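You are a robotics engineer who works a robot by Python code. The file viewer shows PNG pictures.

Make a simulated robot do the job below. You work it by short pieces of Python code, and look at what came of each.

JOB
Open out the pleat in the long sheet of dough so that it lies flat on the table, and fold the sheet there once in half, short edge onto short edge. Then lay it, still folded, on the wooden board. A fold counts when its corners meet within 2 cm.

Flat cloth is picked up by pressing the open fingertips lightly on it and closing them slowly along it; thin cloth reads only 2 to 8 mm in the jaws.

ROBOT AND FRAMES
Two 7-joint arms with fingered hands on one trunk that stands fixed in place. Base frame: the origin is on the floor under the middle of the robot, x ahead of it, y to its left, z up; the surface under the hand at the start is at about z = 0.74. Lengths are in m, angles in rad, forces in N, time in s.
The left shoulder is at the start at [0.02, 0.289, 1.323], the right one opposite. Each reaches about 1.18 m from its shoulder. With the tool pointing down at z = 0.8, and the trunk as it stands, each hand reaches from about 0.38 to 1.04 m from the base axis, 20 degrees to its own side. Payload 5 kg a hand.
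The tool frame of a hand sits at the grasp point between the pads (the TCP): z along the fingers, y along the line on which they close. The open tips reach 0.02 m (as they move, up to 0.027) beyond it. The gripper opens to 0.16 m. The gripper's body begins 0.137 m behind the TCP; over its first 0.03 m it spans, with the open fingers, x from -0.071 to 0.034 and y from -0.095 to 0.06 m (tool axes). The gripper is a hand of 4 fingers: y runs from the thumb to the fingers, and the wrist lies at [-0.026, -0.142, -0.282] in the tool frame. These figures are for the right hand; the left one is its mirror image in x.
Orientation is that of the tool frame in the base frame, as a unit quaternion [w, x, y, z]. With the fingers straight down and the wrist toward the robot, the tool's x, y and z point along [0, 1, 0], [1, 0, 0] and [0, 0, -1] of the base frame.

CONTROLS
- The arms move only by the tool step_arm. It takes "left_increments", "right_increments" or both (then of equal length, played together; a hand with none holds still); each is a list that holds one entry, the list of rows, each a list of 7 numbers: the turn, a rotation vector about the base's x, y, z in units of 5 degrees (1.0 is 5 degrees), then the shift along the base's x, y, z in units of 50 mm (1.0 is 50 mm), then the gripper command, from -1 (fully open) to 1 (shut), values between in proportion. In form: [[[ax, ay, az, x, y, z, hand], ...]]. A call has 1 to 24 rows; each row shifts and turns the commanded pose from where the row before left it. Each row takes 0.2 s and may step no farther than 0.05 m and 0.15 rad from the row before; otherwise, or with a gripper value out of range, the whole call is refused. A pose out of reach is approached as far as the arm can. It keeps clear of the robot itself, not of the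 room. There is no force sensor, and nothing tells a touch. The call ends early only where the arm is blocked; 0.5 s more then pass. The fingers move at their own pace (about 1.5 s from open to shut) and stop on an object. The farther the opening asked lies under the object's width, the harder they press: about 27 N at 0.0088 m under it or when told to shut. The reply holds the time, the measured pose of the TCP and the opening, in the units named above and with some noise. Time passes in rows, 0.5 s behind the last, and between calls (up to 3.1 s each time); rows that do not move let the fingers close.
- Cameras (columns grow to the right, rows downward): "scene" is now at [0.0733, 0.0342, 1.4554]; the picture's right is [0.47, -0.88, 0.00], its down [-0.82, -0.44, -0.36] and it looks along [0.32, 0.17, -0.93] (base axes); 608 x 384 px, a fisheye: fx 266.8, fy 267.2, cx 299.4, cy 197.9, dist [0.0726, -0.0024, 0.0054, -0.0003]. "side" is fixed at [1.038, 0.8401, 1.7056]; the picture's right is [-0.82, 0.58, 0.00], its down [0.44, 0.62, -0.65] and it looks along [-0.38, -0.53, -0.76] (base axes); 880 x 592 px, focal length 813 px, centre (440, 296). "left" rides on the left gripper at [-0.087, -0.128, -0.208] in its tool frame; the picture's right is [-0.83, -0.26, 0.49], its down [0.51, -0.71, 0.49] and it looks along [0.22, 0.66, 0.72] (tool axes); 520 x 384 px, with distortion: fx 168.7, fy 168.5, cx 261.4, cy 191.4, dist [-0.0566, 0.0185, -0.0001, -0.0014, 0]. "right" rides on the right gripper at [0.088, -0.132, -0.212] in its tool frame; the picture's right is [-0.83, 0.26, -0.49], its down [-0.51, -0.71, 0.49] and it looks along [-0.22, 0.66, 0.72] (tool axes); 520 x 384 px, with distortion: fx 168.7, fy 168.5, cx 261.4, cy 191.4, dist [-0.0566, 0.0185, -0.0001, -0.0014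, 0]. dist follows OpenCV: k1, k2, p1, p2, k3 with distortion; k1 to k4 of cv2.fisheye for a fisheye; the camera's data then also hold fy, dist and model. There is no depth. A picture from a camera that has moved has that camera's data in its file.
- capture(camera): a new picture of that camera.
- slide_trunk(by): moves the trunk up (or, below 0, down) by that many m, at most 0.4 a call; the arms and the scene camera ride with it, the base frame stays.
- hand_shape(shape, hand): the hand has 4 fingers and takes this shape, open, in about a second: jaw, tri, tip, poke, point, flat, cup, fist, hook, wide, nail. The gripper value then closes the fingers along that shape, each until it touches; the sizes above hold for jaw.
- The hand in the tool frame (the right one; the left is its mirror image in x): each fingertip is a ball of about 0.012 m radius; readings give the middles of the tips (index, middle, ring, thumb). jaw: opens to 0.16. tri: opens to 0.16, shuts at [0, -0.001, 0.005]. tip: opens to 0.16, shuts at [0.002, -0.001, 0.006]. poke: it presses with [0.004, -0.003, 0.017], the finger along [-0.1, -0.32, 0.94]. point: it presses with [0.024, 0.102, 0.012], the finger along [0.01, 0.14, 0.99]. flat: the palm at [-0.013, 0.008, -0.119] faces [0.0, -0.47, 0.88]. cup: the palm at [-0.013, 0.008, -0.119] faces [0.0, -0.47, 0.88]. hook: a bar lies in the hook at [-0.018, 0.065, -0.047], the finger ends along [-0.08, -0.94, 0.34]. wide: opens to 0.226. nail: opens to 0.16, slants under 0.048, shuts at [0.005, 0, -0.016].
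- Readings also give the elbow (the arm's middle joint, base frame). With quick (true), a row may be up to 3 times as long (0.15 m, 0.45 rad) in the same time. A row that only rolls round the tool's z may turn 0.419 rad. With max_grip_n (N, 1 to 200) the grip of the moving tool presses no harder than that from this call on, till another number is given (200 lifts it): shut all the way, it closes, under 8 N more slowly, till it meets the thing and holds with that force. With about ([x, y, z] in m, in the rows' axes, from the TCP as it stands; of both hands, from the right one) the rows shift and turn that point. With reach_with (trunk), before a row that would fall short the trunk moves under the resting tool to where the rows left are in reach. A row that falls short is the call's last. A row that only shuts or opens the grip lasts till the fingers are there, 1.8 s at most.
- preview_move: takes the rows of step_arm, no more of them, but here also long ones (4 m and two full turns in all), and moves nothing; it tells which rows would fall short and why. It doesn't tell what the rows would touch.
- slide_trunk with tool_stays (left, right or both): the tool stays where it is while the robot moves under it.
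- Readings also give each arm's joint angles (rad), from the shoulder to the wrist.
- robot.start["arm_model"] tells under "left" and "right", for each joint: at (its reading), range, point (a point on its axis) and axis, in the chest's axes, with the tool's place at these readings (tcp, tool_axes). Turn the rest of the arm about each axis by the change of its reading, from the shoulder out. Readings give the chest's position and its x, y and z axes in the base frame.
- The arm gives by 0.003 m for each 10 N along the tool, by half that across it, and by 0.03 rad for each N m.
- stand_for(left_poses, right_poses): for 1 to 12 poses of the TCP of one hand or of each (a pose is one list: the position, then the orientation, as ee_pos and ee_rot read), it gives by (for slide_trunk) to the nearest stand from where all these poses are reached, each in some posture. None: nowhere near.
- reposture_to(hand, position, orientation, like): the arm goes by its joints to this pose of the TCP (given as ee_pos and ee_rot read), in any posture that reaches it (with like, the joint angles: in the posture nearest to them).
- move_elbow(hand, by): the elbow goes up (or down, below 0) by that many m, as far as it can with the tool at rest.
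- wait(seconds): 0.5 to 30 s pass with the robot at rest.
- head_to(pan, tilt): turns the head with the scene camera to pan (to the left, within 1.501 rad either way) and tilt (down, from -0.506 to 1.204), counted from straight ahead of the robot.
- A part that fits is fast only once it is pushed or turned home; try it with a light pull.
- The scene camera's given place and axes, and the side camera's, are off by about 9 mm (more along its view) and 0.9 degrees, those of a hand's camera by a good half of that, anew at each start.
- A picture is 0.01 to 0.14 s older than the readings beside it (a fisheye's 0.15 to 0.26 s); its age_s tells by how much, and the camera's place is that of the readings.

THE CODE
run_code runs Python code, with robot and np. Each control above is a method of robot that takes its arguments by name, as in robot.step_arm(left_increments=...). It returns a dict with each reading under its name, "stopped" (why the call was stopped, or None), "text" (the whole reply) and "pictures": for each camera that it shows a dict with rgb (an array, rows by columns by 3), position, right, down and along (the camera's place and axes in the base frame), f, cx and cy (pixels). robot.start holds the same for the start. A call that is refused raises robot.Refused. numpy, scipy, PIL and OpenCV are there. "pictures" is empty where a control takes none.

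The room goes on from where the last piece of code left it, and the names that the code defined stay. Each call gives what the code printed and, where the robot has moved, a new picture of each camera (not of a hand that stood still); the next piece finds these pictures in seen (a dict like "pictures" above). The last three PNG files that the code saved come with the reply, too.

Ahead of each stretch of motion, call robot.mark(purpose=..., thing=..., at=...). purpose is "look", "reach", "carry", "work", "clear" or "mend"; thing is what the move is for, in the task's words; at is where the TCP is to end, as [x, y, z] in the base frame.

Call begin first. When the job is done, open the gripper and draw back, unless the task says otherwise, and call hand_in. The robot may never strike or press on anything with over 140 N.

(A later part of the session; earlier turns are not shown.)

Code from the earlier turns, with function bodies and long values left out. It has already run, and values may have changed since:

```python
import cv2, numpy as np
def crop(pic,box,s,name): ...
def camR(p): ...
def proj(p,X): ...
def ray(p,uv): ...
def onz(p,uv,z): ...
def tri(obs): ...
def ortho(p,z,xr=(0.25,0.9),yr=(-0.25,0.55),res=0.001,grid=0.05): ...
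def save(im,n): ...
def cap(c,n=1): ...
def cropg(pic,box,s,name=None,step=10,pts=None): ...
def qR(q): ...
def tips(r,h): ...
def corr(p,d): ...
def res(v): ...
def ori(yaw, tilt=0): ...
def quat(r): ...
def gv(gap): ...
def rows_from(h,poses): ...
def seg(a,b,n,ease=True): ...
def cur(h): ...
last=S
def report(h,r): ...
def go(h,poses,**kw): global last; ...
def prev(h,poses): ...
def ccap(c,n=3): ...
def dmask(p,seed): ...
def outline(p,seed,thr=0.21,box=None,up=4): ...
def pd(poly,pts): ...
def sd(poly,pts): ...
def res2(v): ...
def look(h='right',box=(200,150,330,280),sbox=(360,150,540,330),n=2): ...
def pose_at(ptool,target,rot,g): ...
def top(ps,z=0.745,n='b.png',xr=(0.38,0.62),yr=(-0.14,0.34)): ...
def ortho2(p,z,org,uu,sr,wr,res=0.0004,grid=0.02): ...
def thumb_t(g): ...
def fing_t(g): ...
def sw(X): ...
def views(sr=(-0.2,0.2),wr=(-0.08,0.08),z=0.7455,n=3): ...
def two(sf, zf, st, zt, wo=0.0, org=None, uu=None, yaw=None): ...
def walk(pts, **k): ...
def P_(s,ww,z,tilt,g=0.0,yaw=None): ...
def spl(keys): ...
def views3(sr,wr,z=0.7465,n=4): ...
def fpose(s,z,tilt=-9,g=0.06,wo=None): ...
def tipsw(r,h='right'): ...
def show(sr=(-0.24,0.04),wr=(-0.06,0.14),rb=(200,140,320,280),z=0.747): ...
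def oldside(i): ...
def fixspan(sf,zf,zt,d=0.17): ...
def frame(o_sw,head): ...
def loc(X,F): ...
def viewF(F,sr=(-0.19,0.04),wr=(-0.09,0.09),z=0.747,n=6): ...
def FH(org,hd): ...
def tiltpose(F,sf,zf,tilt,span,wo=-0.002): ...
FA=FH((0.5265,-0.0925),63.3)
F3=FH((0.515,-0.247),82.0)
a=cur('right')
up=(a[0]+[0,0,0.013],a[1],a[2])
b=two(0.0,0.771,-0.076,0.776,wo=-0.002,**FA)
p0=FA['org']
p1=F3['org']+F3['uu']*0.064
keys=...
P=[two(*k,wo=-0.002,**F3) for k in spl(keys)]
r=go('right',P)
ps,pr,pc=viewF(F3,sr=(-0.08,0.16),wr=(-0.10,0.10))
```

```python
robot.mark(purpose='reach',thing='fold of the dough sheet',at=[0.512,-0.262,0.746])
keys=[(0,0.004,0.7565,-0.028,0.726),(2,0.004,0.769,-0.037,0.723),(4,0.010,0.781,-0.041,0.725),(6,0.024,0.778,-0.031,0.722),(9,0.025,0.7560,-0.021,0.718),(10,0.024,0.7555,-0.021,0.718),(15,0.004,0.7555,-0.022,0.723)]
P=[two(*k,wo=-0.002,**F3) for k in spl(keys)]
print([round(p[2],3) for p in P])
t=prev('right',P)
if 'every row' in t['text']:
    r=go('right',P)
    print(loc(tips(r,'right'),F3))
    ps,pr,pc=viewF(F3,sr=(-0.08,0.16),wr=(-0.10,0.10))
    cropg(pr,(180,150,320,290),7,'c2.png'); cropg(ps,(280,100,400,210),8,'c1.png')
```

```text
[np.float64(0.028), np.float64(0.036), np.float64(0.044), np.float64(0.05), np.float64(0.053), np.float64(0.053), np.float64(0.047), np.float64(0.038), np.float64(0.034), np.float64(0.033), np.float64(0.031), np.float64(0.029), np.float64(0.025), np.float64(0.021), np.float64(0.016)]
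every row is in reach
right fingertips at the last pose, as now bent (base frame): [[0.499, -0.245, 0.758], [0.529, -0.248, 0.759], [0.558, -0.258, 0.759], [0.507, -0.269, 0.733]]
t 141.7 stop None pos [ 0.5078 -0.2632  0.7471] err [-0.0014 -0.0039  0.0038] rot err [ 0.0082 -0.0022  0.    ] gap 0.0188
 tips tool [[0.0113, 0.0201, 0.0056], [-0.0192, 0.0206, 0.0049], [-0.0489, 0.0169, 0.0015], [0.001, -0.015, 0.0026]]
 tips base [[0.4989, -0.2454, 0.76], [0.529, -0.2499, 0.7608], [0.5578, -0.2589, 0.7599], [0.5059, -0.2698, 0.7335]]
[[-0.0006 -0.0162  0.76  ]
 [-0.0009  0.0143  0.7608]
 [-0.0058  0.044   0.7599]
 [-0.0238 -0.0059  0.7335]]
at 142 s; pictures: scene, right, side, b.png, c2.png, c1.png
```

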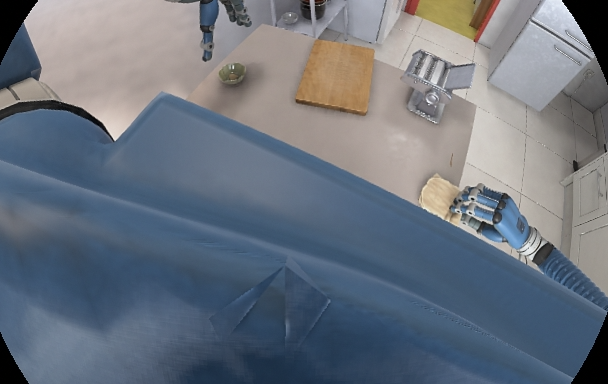

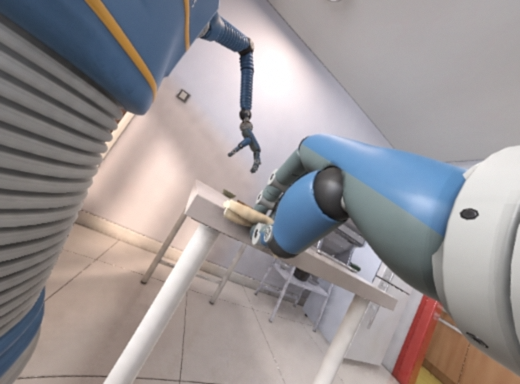

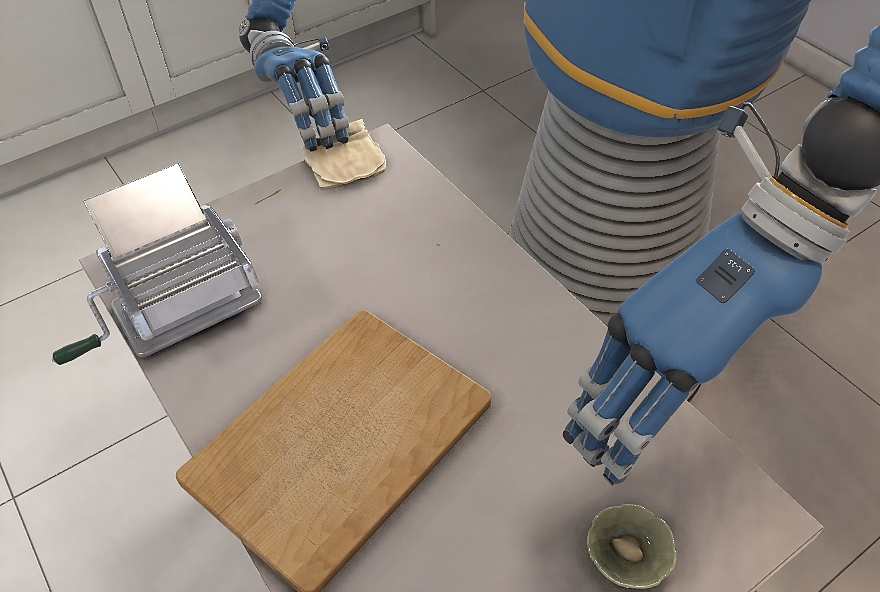

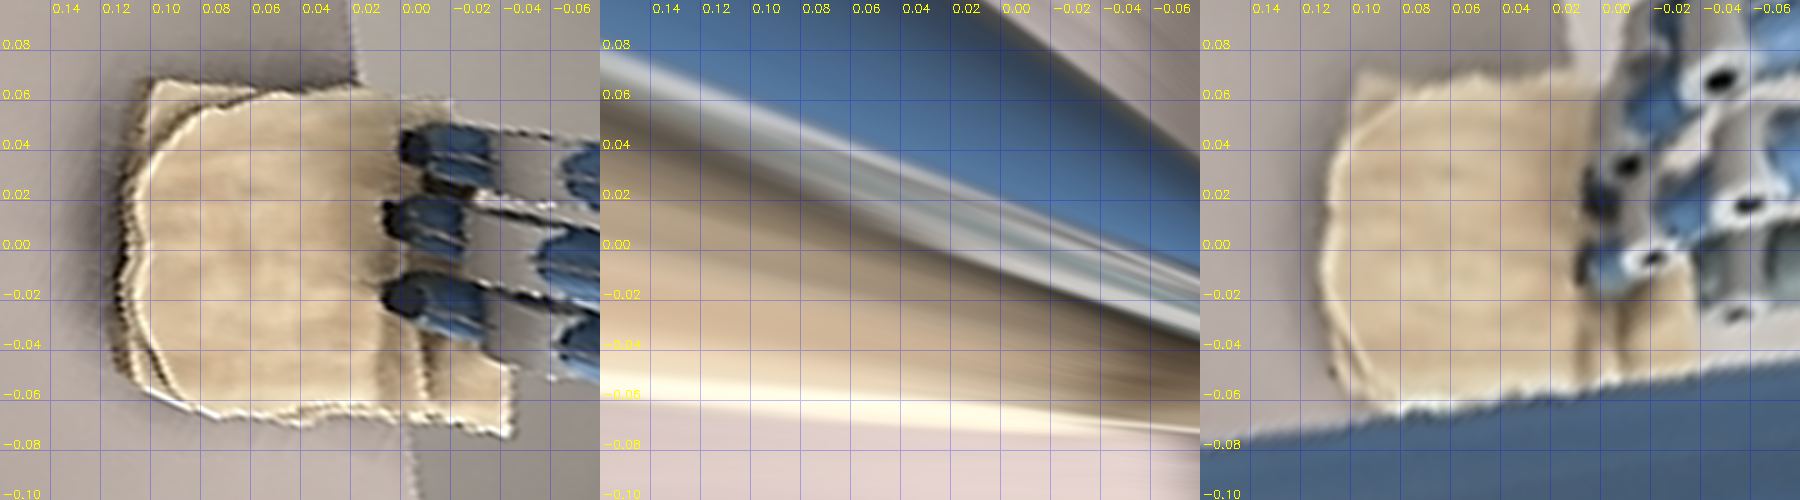

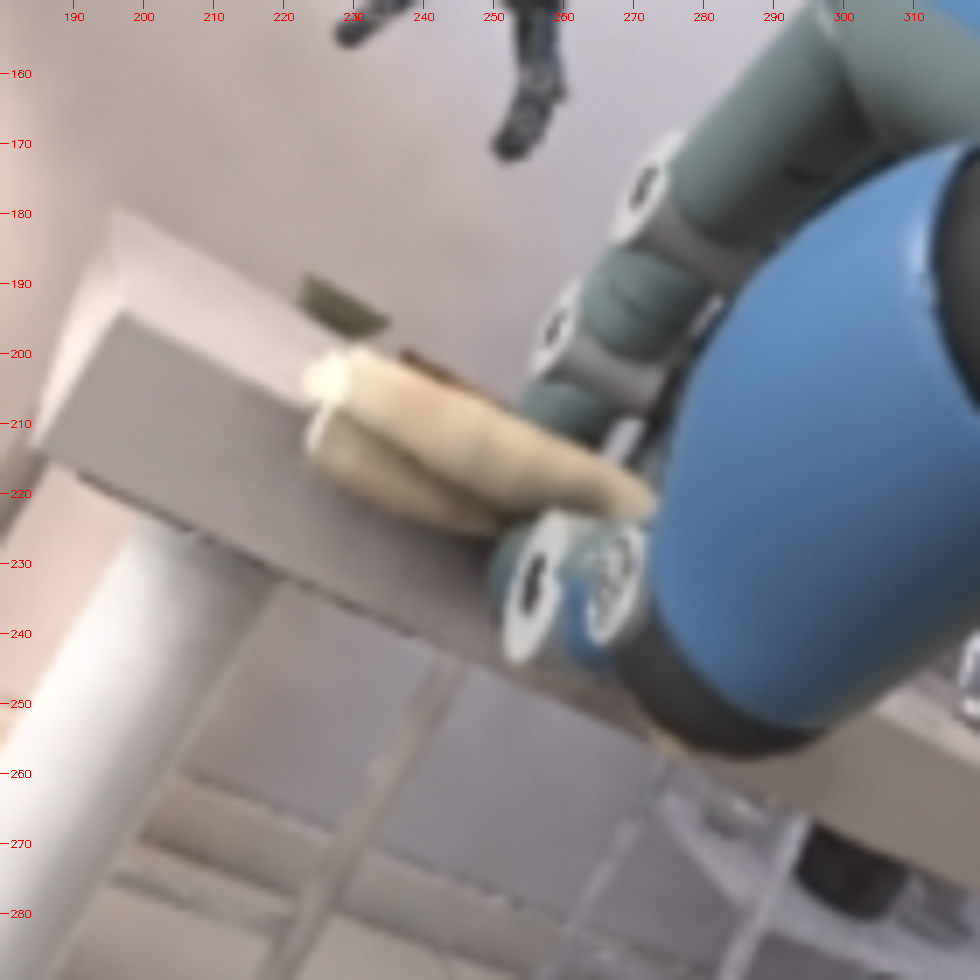

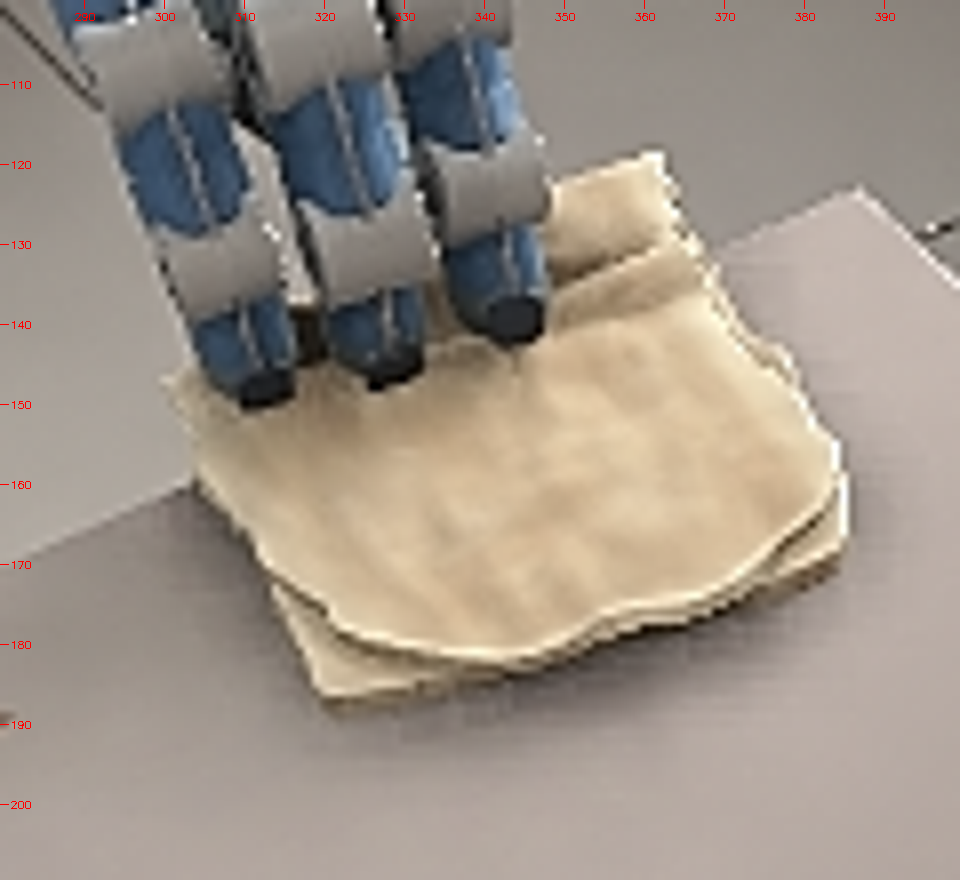

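```python
pr=ccap('right',12); ps=ccap('side',10); pc=ccap('scene',10)
def enh(im,lo=40,hi=255): return np.clip((im.astype(float)-lo)/(hi-lo),0,1)**0.9*255
im=cropg(pr,(210,185,300,270),11,None)
T=tips(last,'right')
pts=[F3['org']+F3['uu']*s+np.array([F3['uu'][1],-F3['uu'][0],0])*ww+[0,0,z] for s in (-0.02,-0.045) for ww in (-0.065,-0.035,-0.005,0.06) for z in (0.7415,)]
uv=proj(pr,np.array(pts))
for k,(a,b) in enumerate(uv):
    cv2.circle(im,(int((a-210+0.5)*11),int((b-185+0.5)*11)),4,(255,0,0) if k<4 else (0,160,0),-1)
for a,b in proj(pr,T): cv2.circle(im,(int((a-210+0.5)*11),int((b-185+0.5)*11)),4,(255,255,0),-1)
save(im,'c2.png')
cropg(ps,(285,110,375,175),11,'c1.png'); cropg(pc,(425,175,490,235),14,'c3.png')
```

```text
at 142 s; pictures: c2.png, c1.png, c3.png
```

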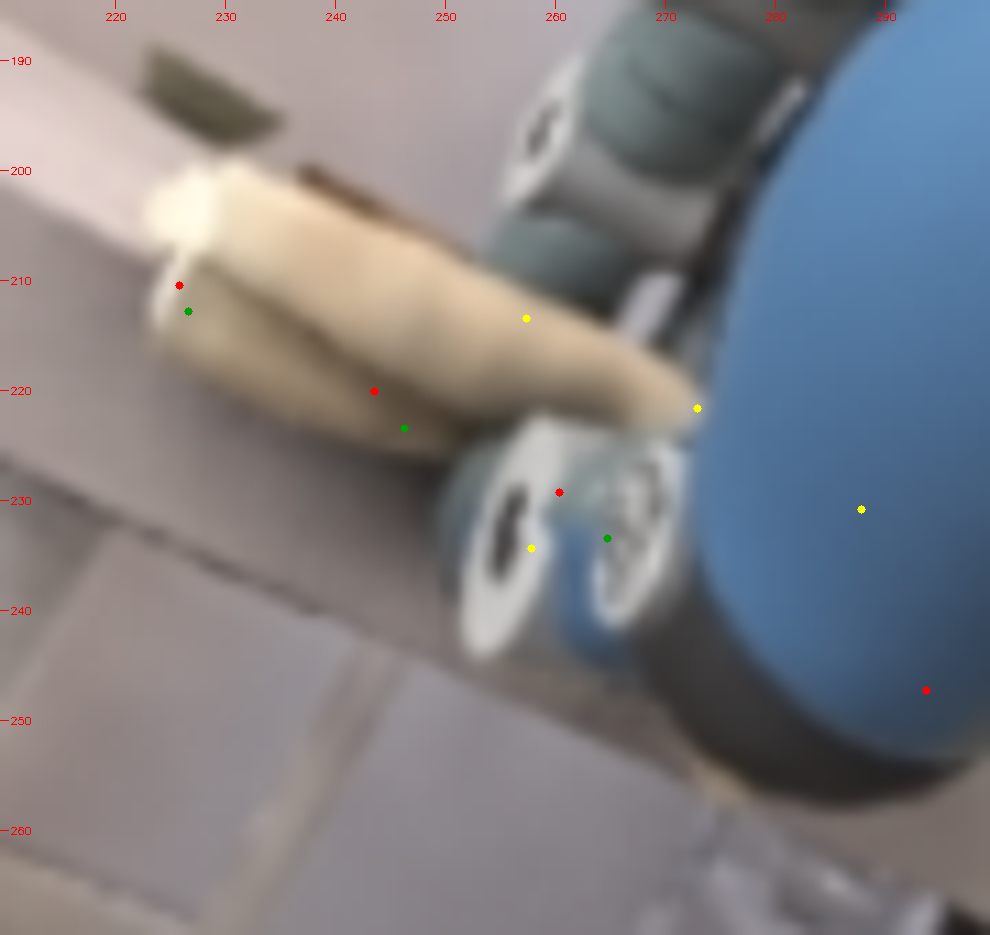

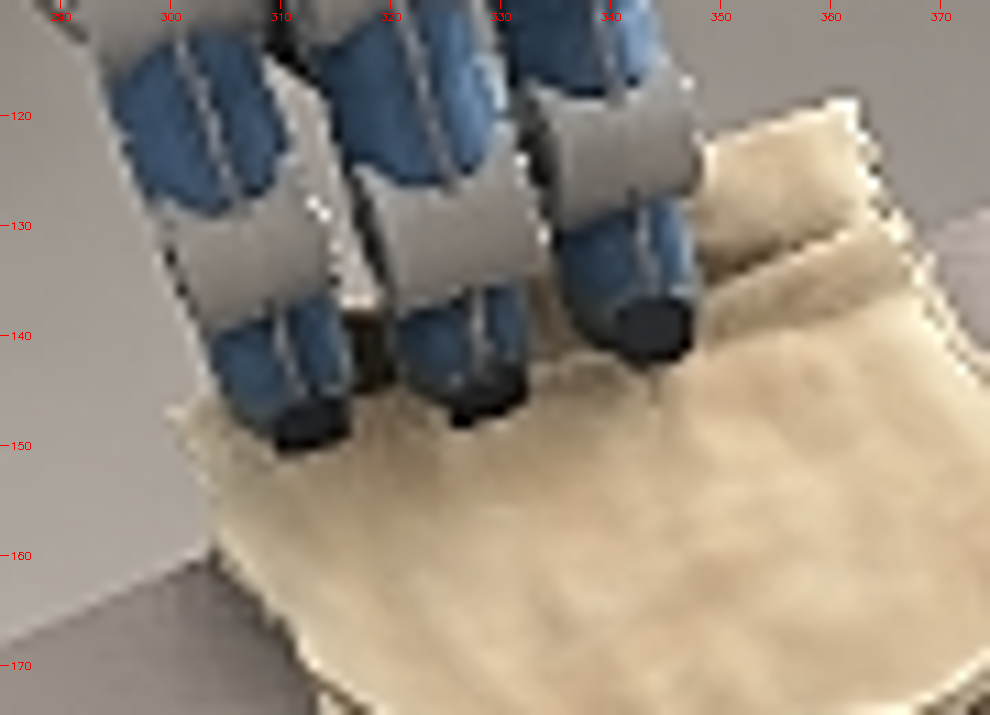

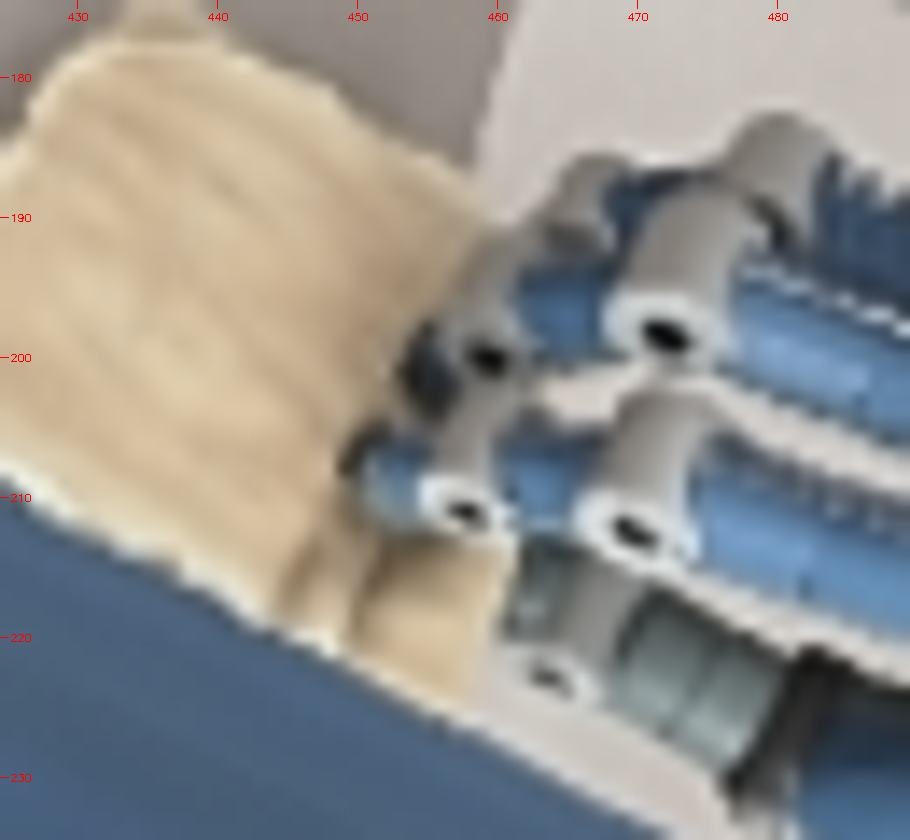

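```python
robot.mark(purpose='mend',thing='fold of the dough sheet',at=[0.511,-0.266,0.735])
keys=[(0,0.004,0.7555,-0.022,0.723),(2,0.006,0.7560,-0.029,0.712),(4,0.007,0.7560,-0.030,0.703)]
P=[two(*k,wo=-0.002,**F3) for k in spl(keys)]
print([round(p[2],3) for p in P])
t=prev('right',P)
def side3():
    pr=ccap('right',8); ps=ccap('side',6); pc=ccap('scene',6)
    cropg(pr,(200,175,310,280),9,'c2.png'); cropg(ps,(280,105,390,195),9,'c1.png'); cropg(pc,(415,170,490,235),12,'c3.png'); return ps,pr,pc
if 'every row' in t['text']:
    r=go('right',P)
    print(loc(tips(r,'right'),F3))
    ps,pr,pc=side3()
```

```text
[np.float64(0.024), np.float64(0.031), np.float64(0.035), np.float64(0.039)]
every row is in reach
right fingertips at the last pose, as now bent (base frame): [[0.499, -0.248, 0.749], [0.529, -0.252, 0.749], [0.557, -0.262, 0.749], [0.506, -0.272, 0.722]]
t 143.1 stop None pos [ 0.5067 -0.2658  0.7358] err [-0.0022 -0.0038  0.0025] rot err [ 0.0053 -0.     -0.001 ] gap 0.0415
 tips tool [[0.0113, 0.0329, 0.0063], [-0.0192, 0.0334, 0.0066], [-0.0492, 0.0324, 0.0004], [-0.0004, -0.034, 0.0047]]
 tips base [[0.4988, -0.2411, 0.7598], [0.5291, -0.2448, 0.76], [0.558, -0.2547, 0.7626], [0.505, -0.2805, 0.7048]]
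[[ 0.0036 -0.0169  0.7598]
 [ 0.0041  0.0136  0.76  ]
 [-0.0017  0.0436  0.7626]
 [-0.0346 -0.0052  0.7048]]
at 143 s; pictures: scene, right, side, c2.png, c1.png, c3.png
```

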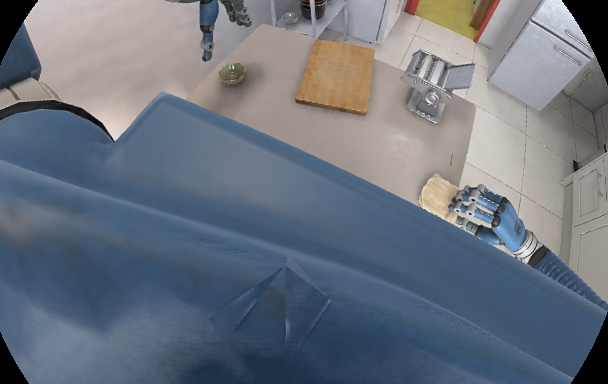

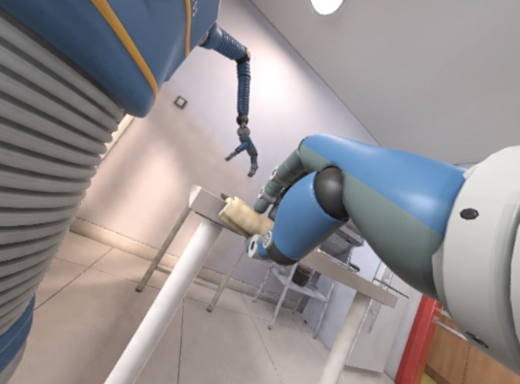

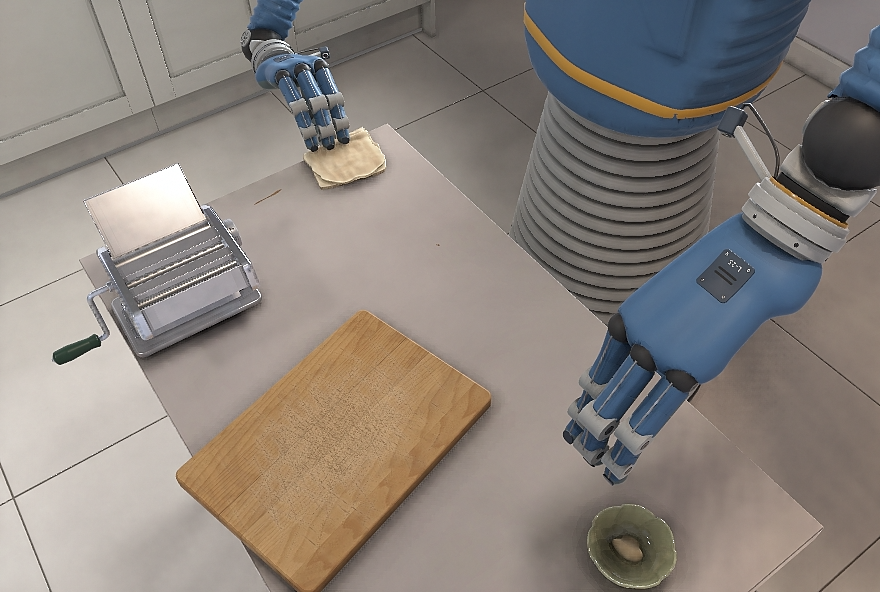

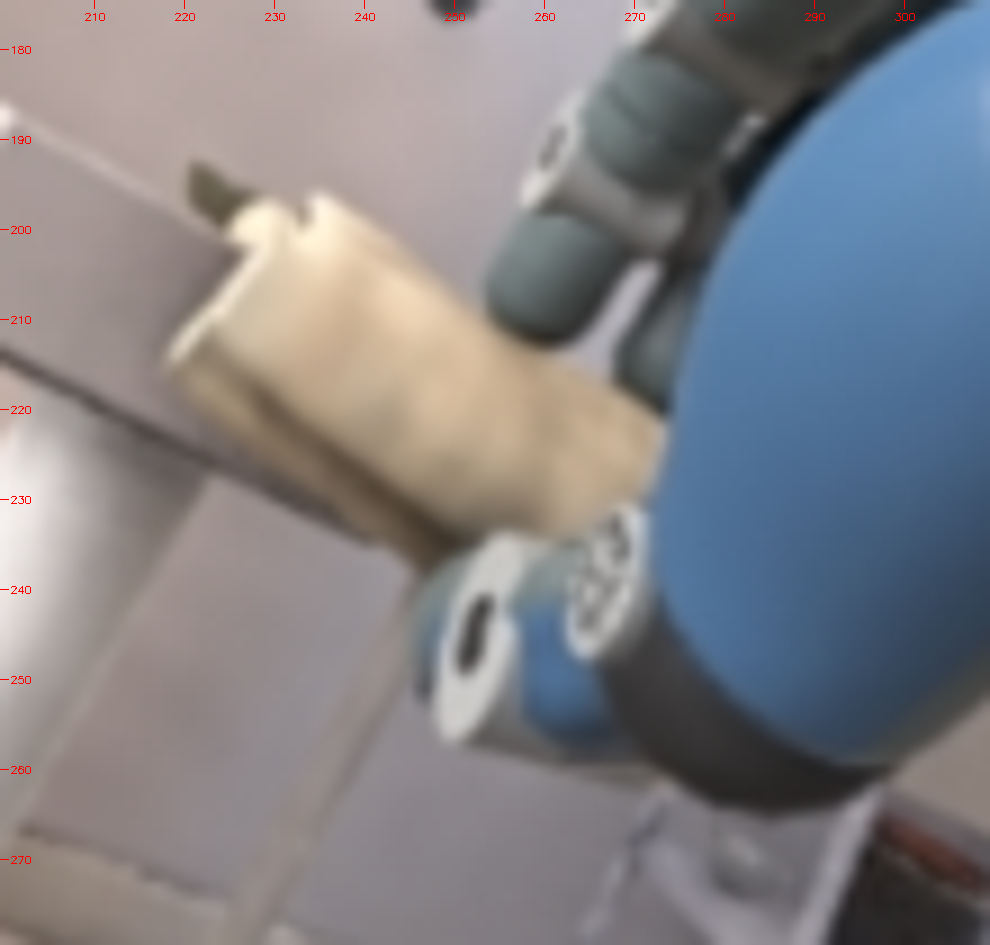

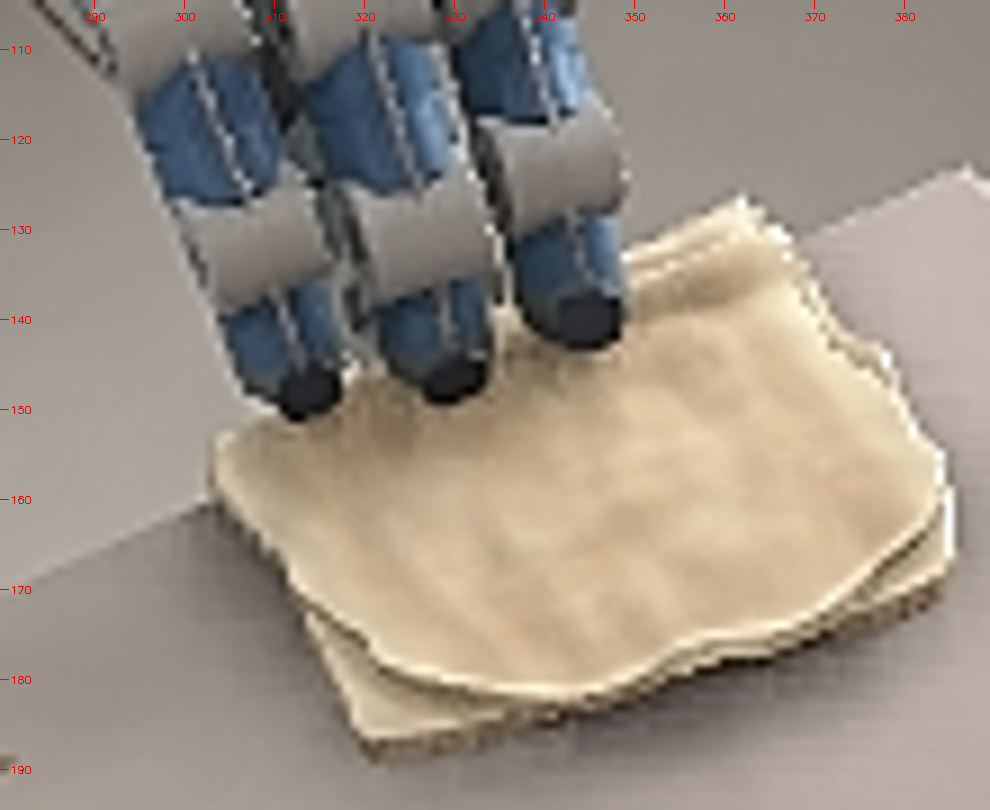

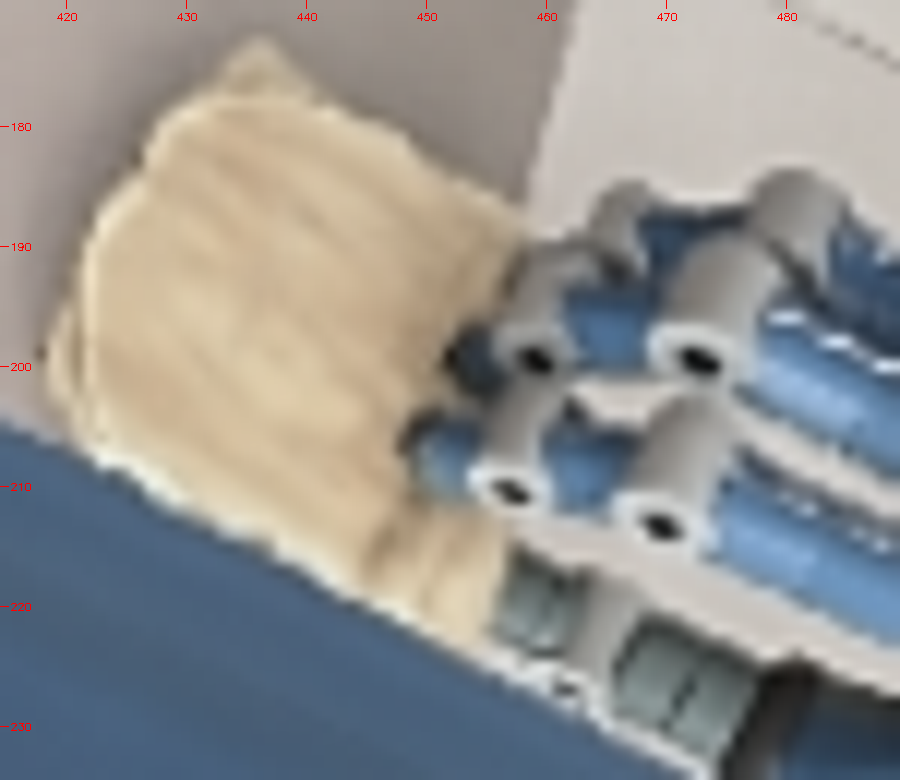

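```python
robot.mark(purpose='mend',thing='fold of the dough sheet',at=[0.514,-0.243,0.75])
keys=[(0,0.007,0.7560,-0.030,0.703),(3,0.022,0.7565,-0.022,0.701),(6,0.034,0.7570,-0.013,0.708),(8,0.034,0.7570,-0.0125,0.718),(11,0.031,0.7570,-0.014,0.732)]
P=[two(*k,wo=-0.002,**F3) for k in spl(keys)]
print([round(p[2],3) for p in P])
t=prev('right',P)
if 'every row' in t['text']:
    r=go('right',P)
    print(loc(tips(r,'right'),F3))
    ps,pr,pc=side3()
```

```text
[np.float64(0.042), np.float64(0.044), np.float64(0.045), np.float64(0.045), np.float64(0.044), np.float64(0.042), np.float64(0.039), np.float64(0.035), np.float64(0.032), np.float64(0.029), np.float64(0.026)]
every row is in reach
right fingertips at the last pose, as now bent (base frame): [[0.504, -0.211, 0.763], [0.534, -0.214, 0.764], [0.563, -0.222, 0.768], [0.507, -0.27, 0.73]]
t 145.9 stop None pos [ 0.5103 -0.2485  0.753 ] err [-0.0016 -0.0084  0.0033] rot err [-0.005  -0.0001  0.0046] gap 0.0272
 tips tool [[0.0097, 0.0195, 0.0039], [-0.0202, 0.0234, 0.0036], [-0.0487, 0.024, 0.0012], [0.0005, -0.0159, 0.0012]]
 tips base [[0.5032, -0.2286, 0.7595], [0.5333, -0.2294, 0.7617], [0.5614, -0.2339, 0.7641], [0.508, -0.2614, 0.7439]]
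[[ 0.0166 -0.0142  0.7595]
 [ 0.02    0.0156  0.7617]
 [ 0.0194  0.0441  0.7641]
 [-0.0153 -0.0049  0.7439]]
at 146 s; pictures: scene, right, side, c2.png, c1.png, c3.png
```

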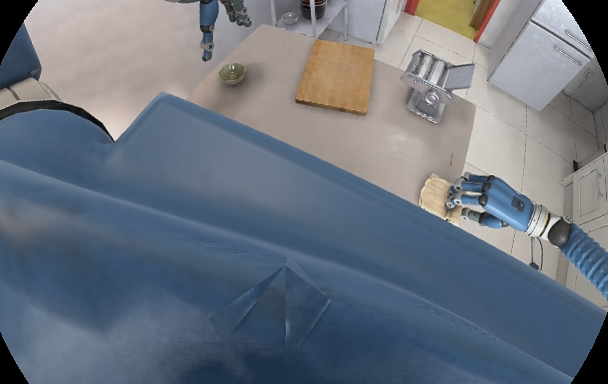

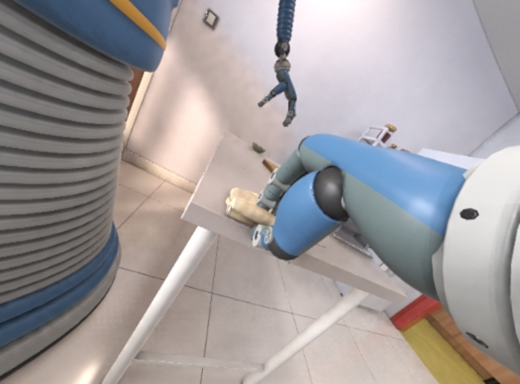

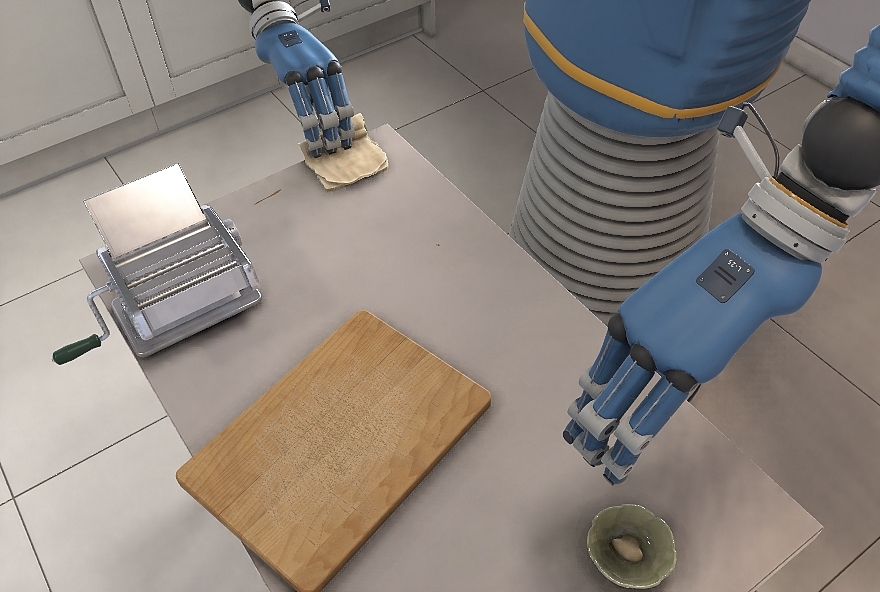

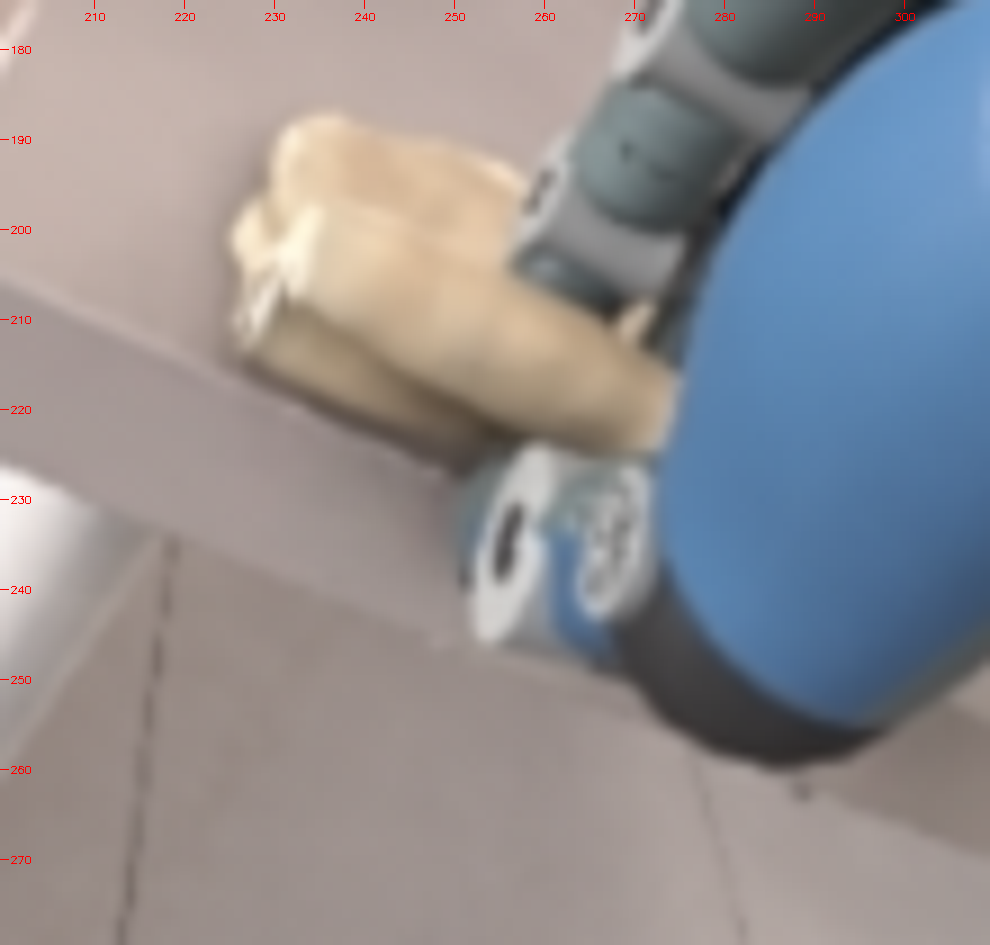

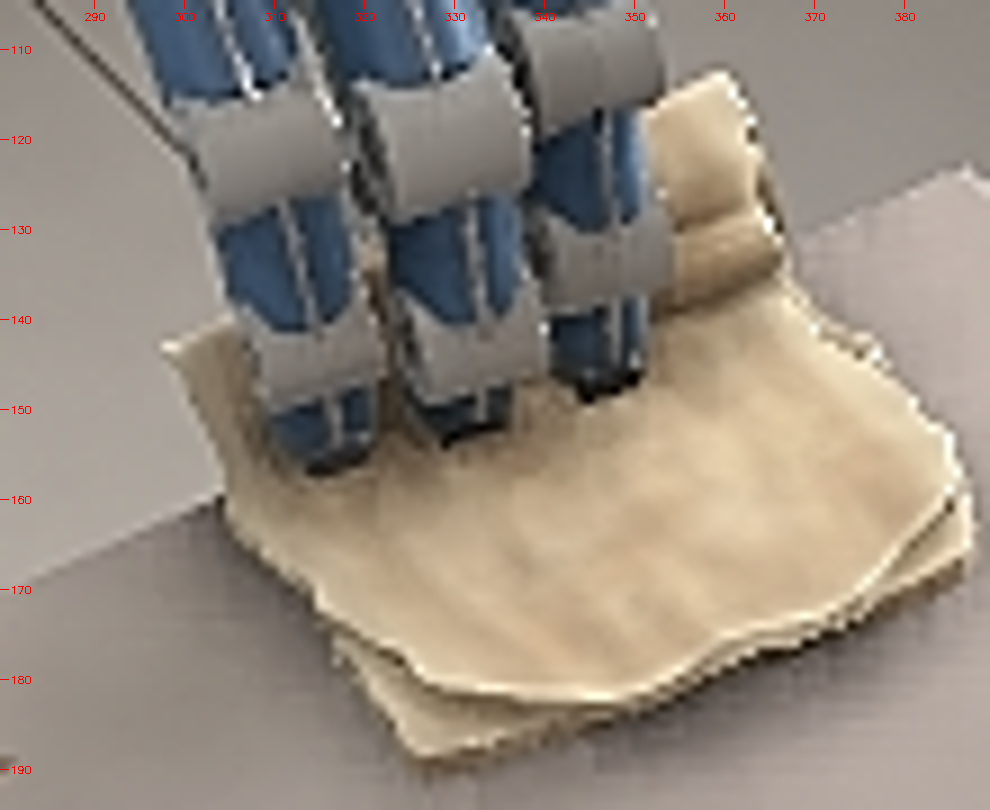

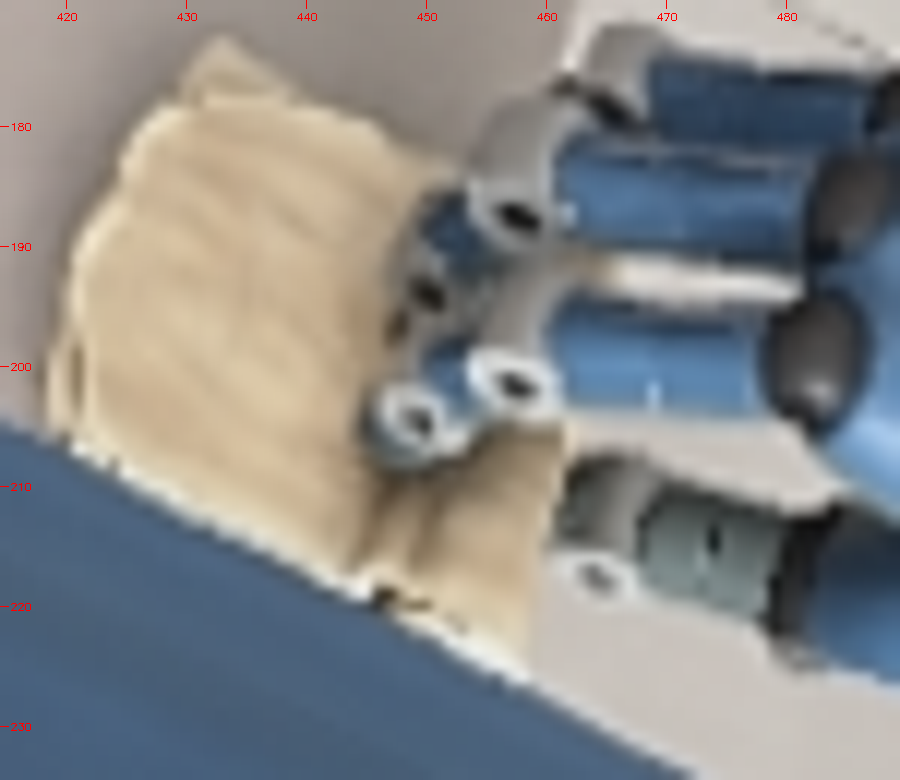

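```python
pr=ccap('right',14); ps=ccap('side',10); pc=ccap('scene',10)
im=cropg(pr,(218,180,280,240),16,None)
g=np.clip((im.astype(float)-50)/205,0,1)**0.85*255; save(g.astype(np.uint8),'c2.png')
cropg(ps,(345,105,385,155),18,'c1.png')
for a,b in (((360.5,113),(232,203)),((366,131),(229,201)),((377,143),(226,200))):
    X=tri([(ps,a),(pr,b)]); print(X); 
```

```text
(array([ 0.4468, -0.2629,  0.7747]), [array([-0.3,  0.1]), array([-0.4, -0.3])])
(array([ 0.4533, -0.23  ,  0.7583]), [array([ 1.3, -0.5]), array([1.2, 1.2])])
(array([ 0.4513, -0.2029,  0.7457]), [array([-0.4,  0.1]), array([-0.3, -0.3])])
at 146 s; pictures: c2.png, c1.png
```

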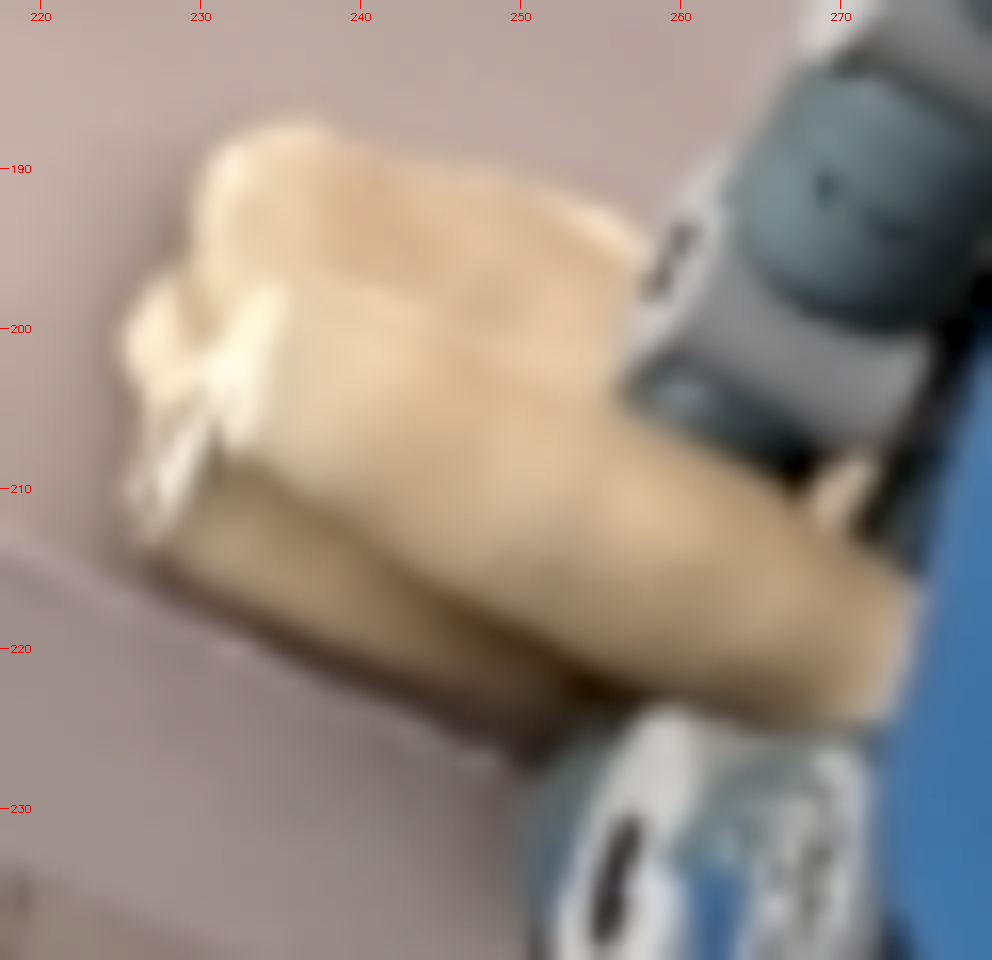

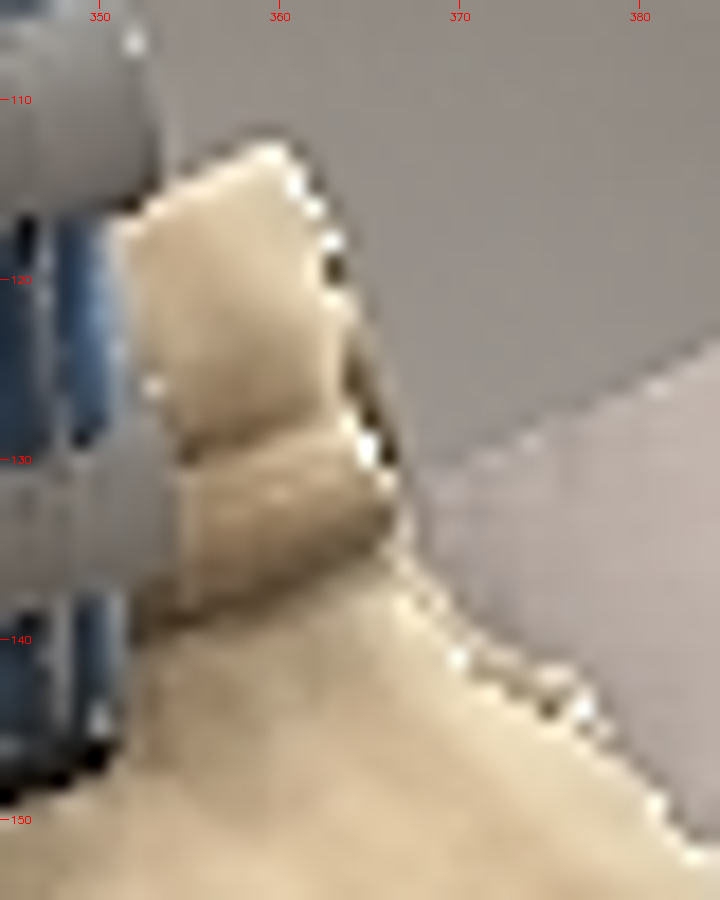

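```python
robot.mark(purpose='mend',thing='fold of the dough sheet',at=[0.514,-0.236,0.745])
keys=[(0,0.031,0.7570,-0.014,0.732),(2,0.026,0.7560,-0.036,0.720),(4,0.023,0.7540,-0.048,0.712),(5,0.024,0.7535,-0.048,0.712),(12,0.062,0.7545,-0.034,0.716)]
P=[two(*k,wo=-0.002,**F3) for k in spl(keys)]
print([round(p[2],3) for p in P])
t=prev('right',P)
if 'every row' in t['text']:
    r=go('right',P)
    print(loc(tips(r,'right'),F3))
    ps,pr,pc=viewF(F3,sr=(-0.06,0.18),wr=(-0.10,0.10))
    cropg(pr,(195,160,305,265),9,'c2.png'); cropg(ps,(290,115,410,215),8,'c1.png')
```

```text
[np.float64(0.037), np.float64(0.046), np.float64(0.053), np.float64(0.057), np.float64(0.057), np.float64(0.059), np.float64(0.061), np.float64(0.063), np.float64(0.066), np.float64(0.069), np.float64(0.073), np.float64(0.078)]
every row is in reach
right fingertips at the last pose, as now bent (base frame): [[0.504, -0.216, 0.747], [0.534, -0.218, 0.748], [0.563, -0.222, 0.751], [0.509, -0.252, 0.736]]
t 149.0 stop None pos [ 0.5118 -0.2385  0.7445] err [-0.001  -0.0046  0.0038] rot err [ 0.0025 -0.0013  0.0026] gap 0.0803
 tips tool [[0.0112, 0.0532, 0.0073], [-0.0186, 0.0533, 0.0074], [-0.0485, 0.0515, 0.0015], [0.0003, -0.0532, 0.005]]
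 tips base [[0.5078, -0.1856, 0.7584], [0.5373, -0.1895, 0.7583], [0.5664, -0.1975, 0.7631], [0.5051, -0.2851, 0.7193]]
[[ 0.0598 -0.0157  0.7584]
 [ 0.06    0.0141  0.7583]
 [ 0.0562  0.044   0.7631]
 [-0.0391 -0.0045  0.7193]]
at 149 s; pictures: scene, right, side, b.png, c2.png, c1.png
```

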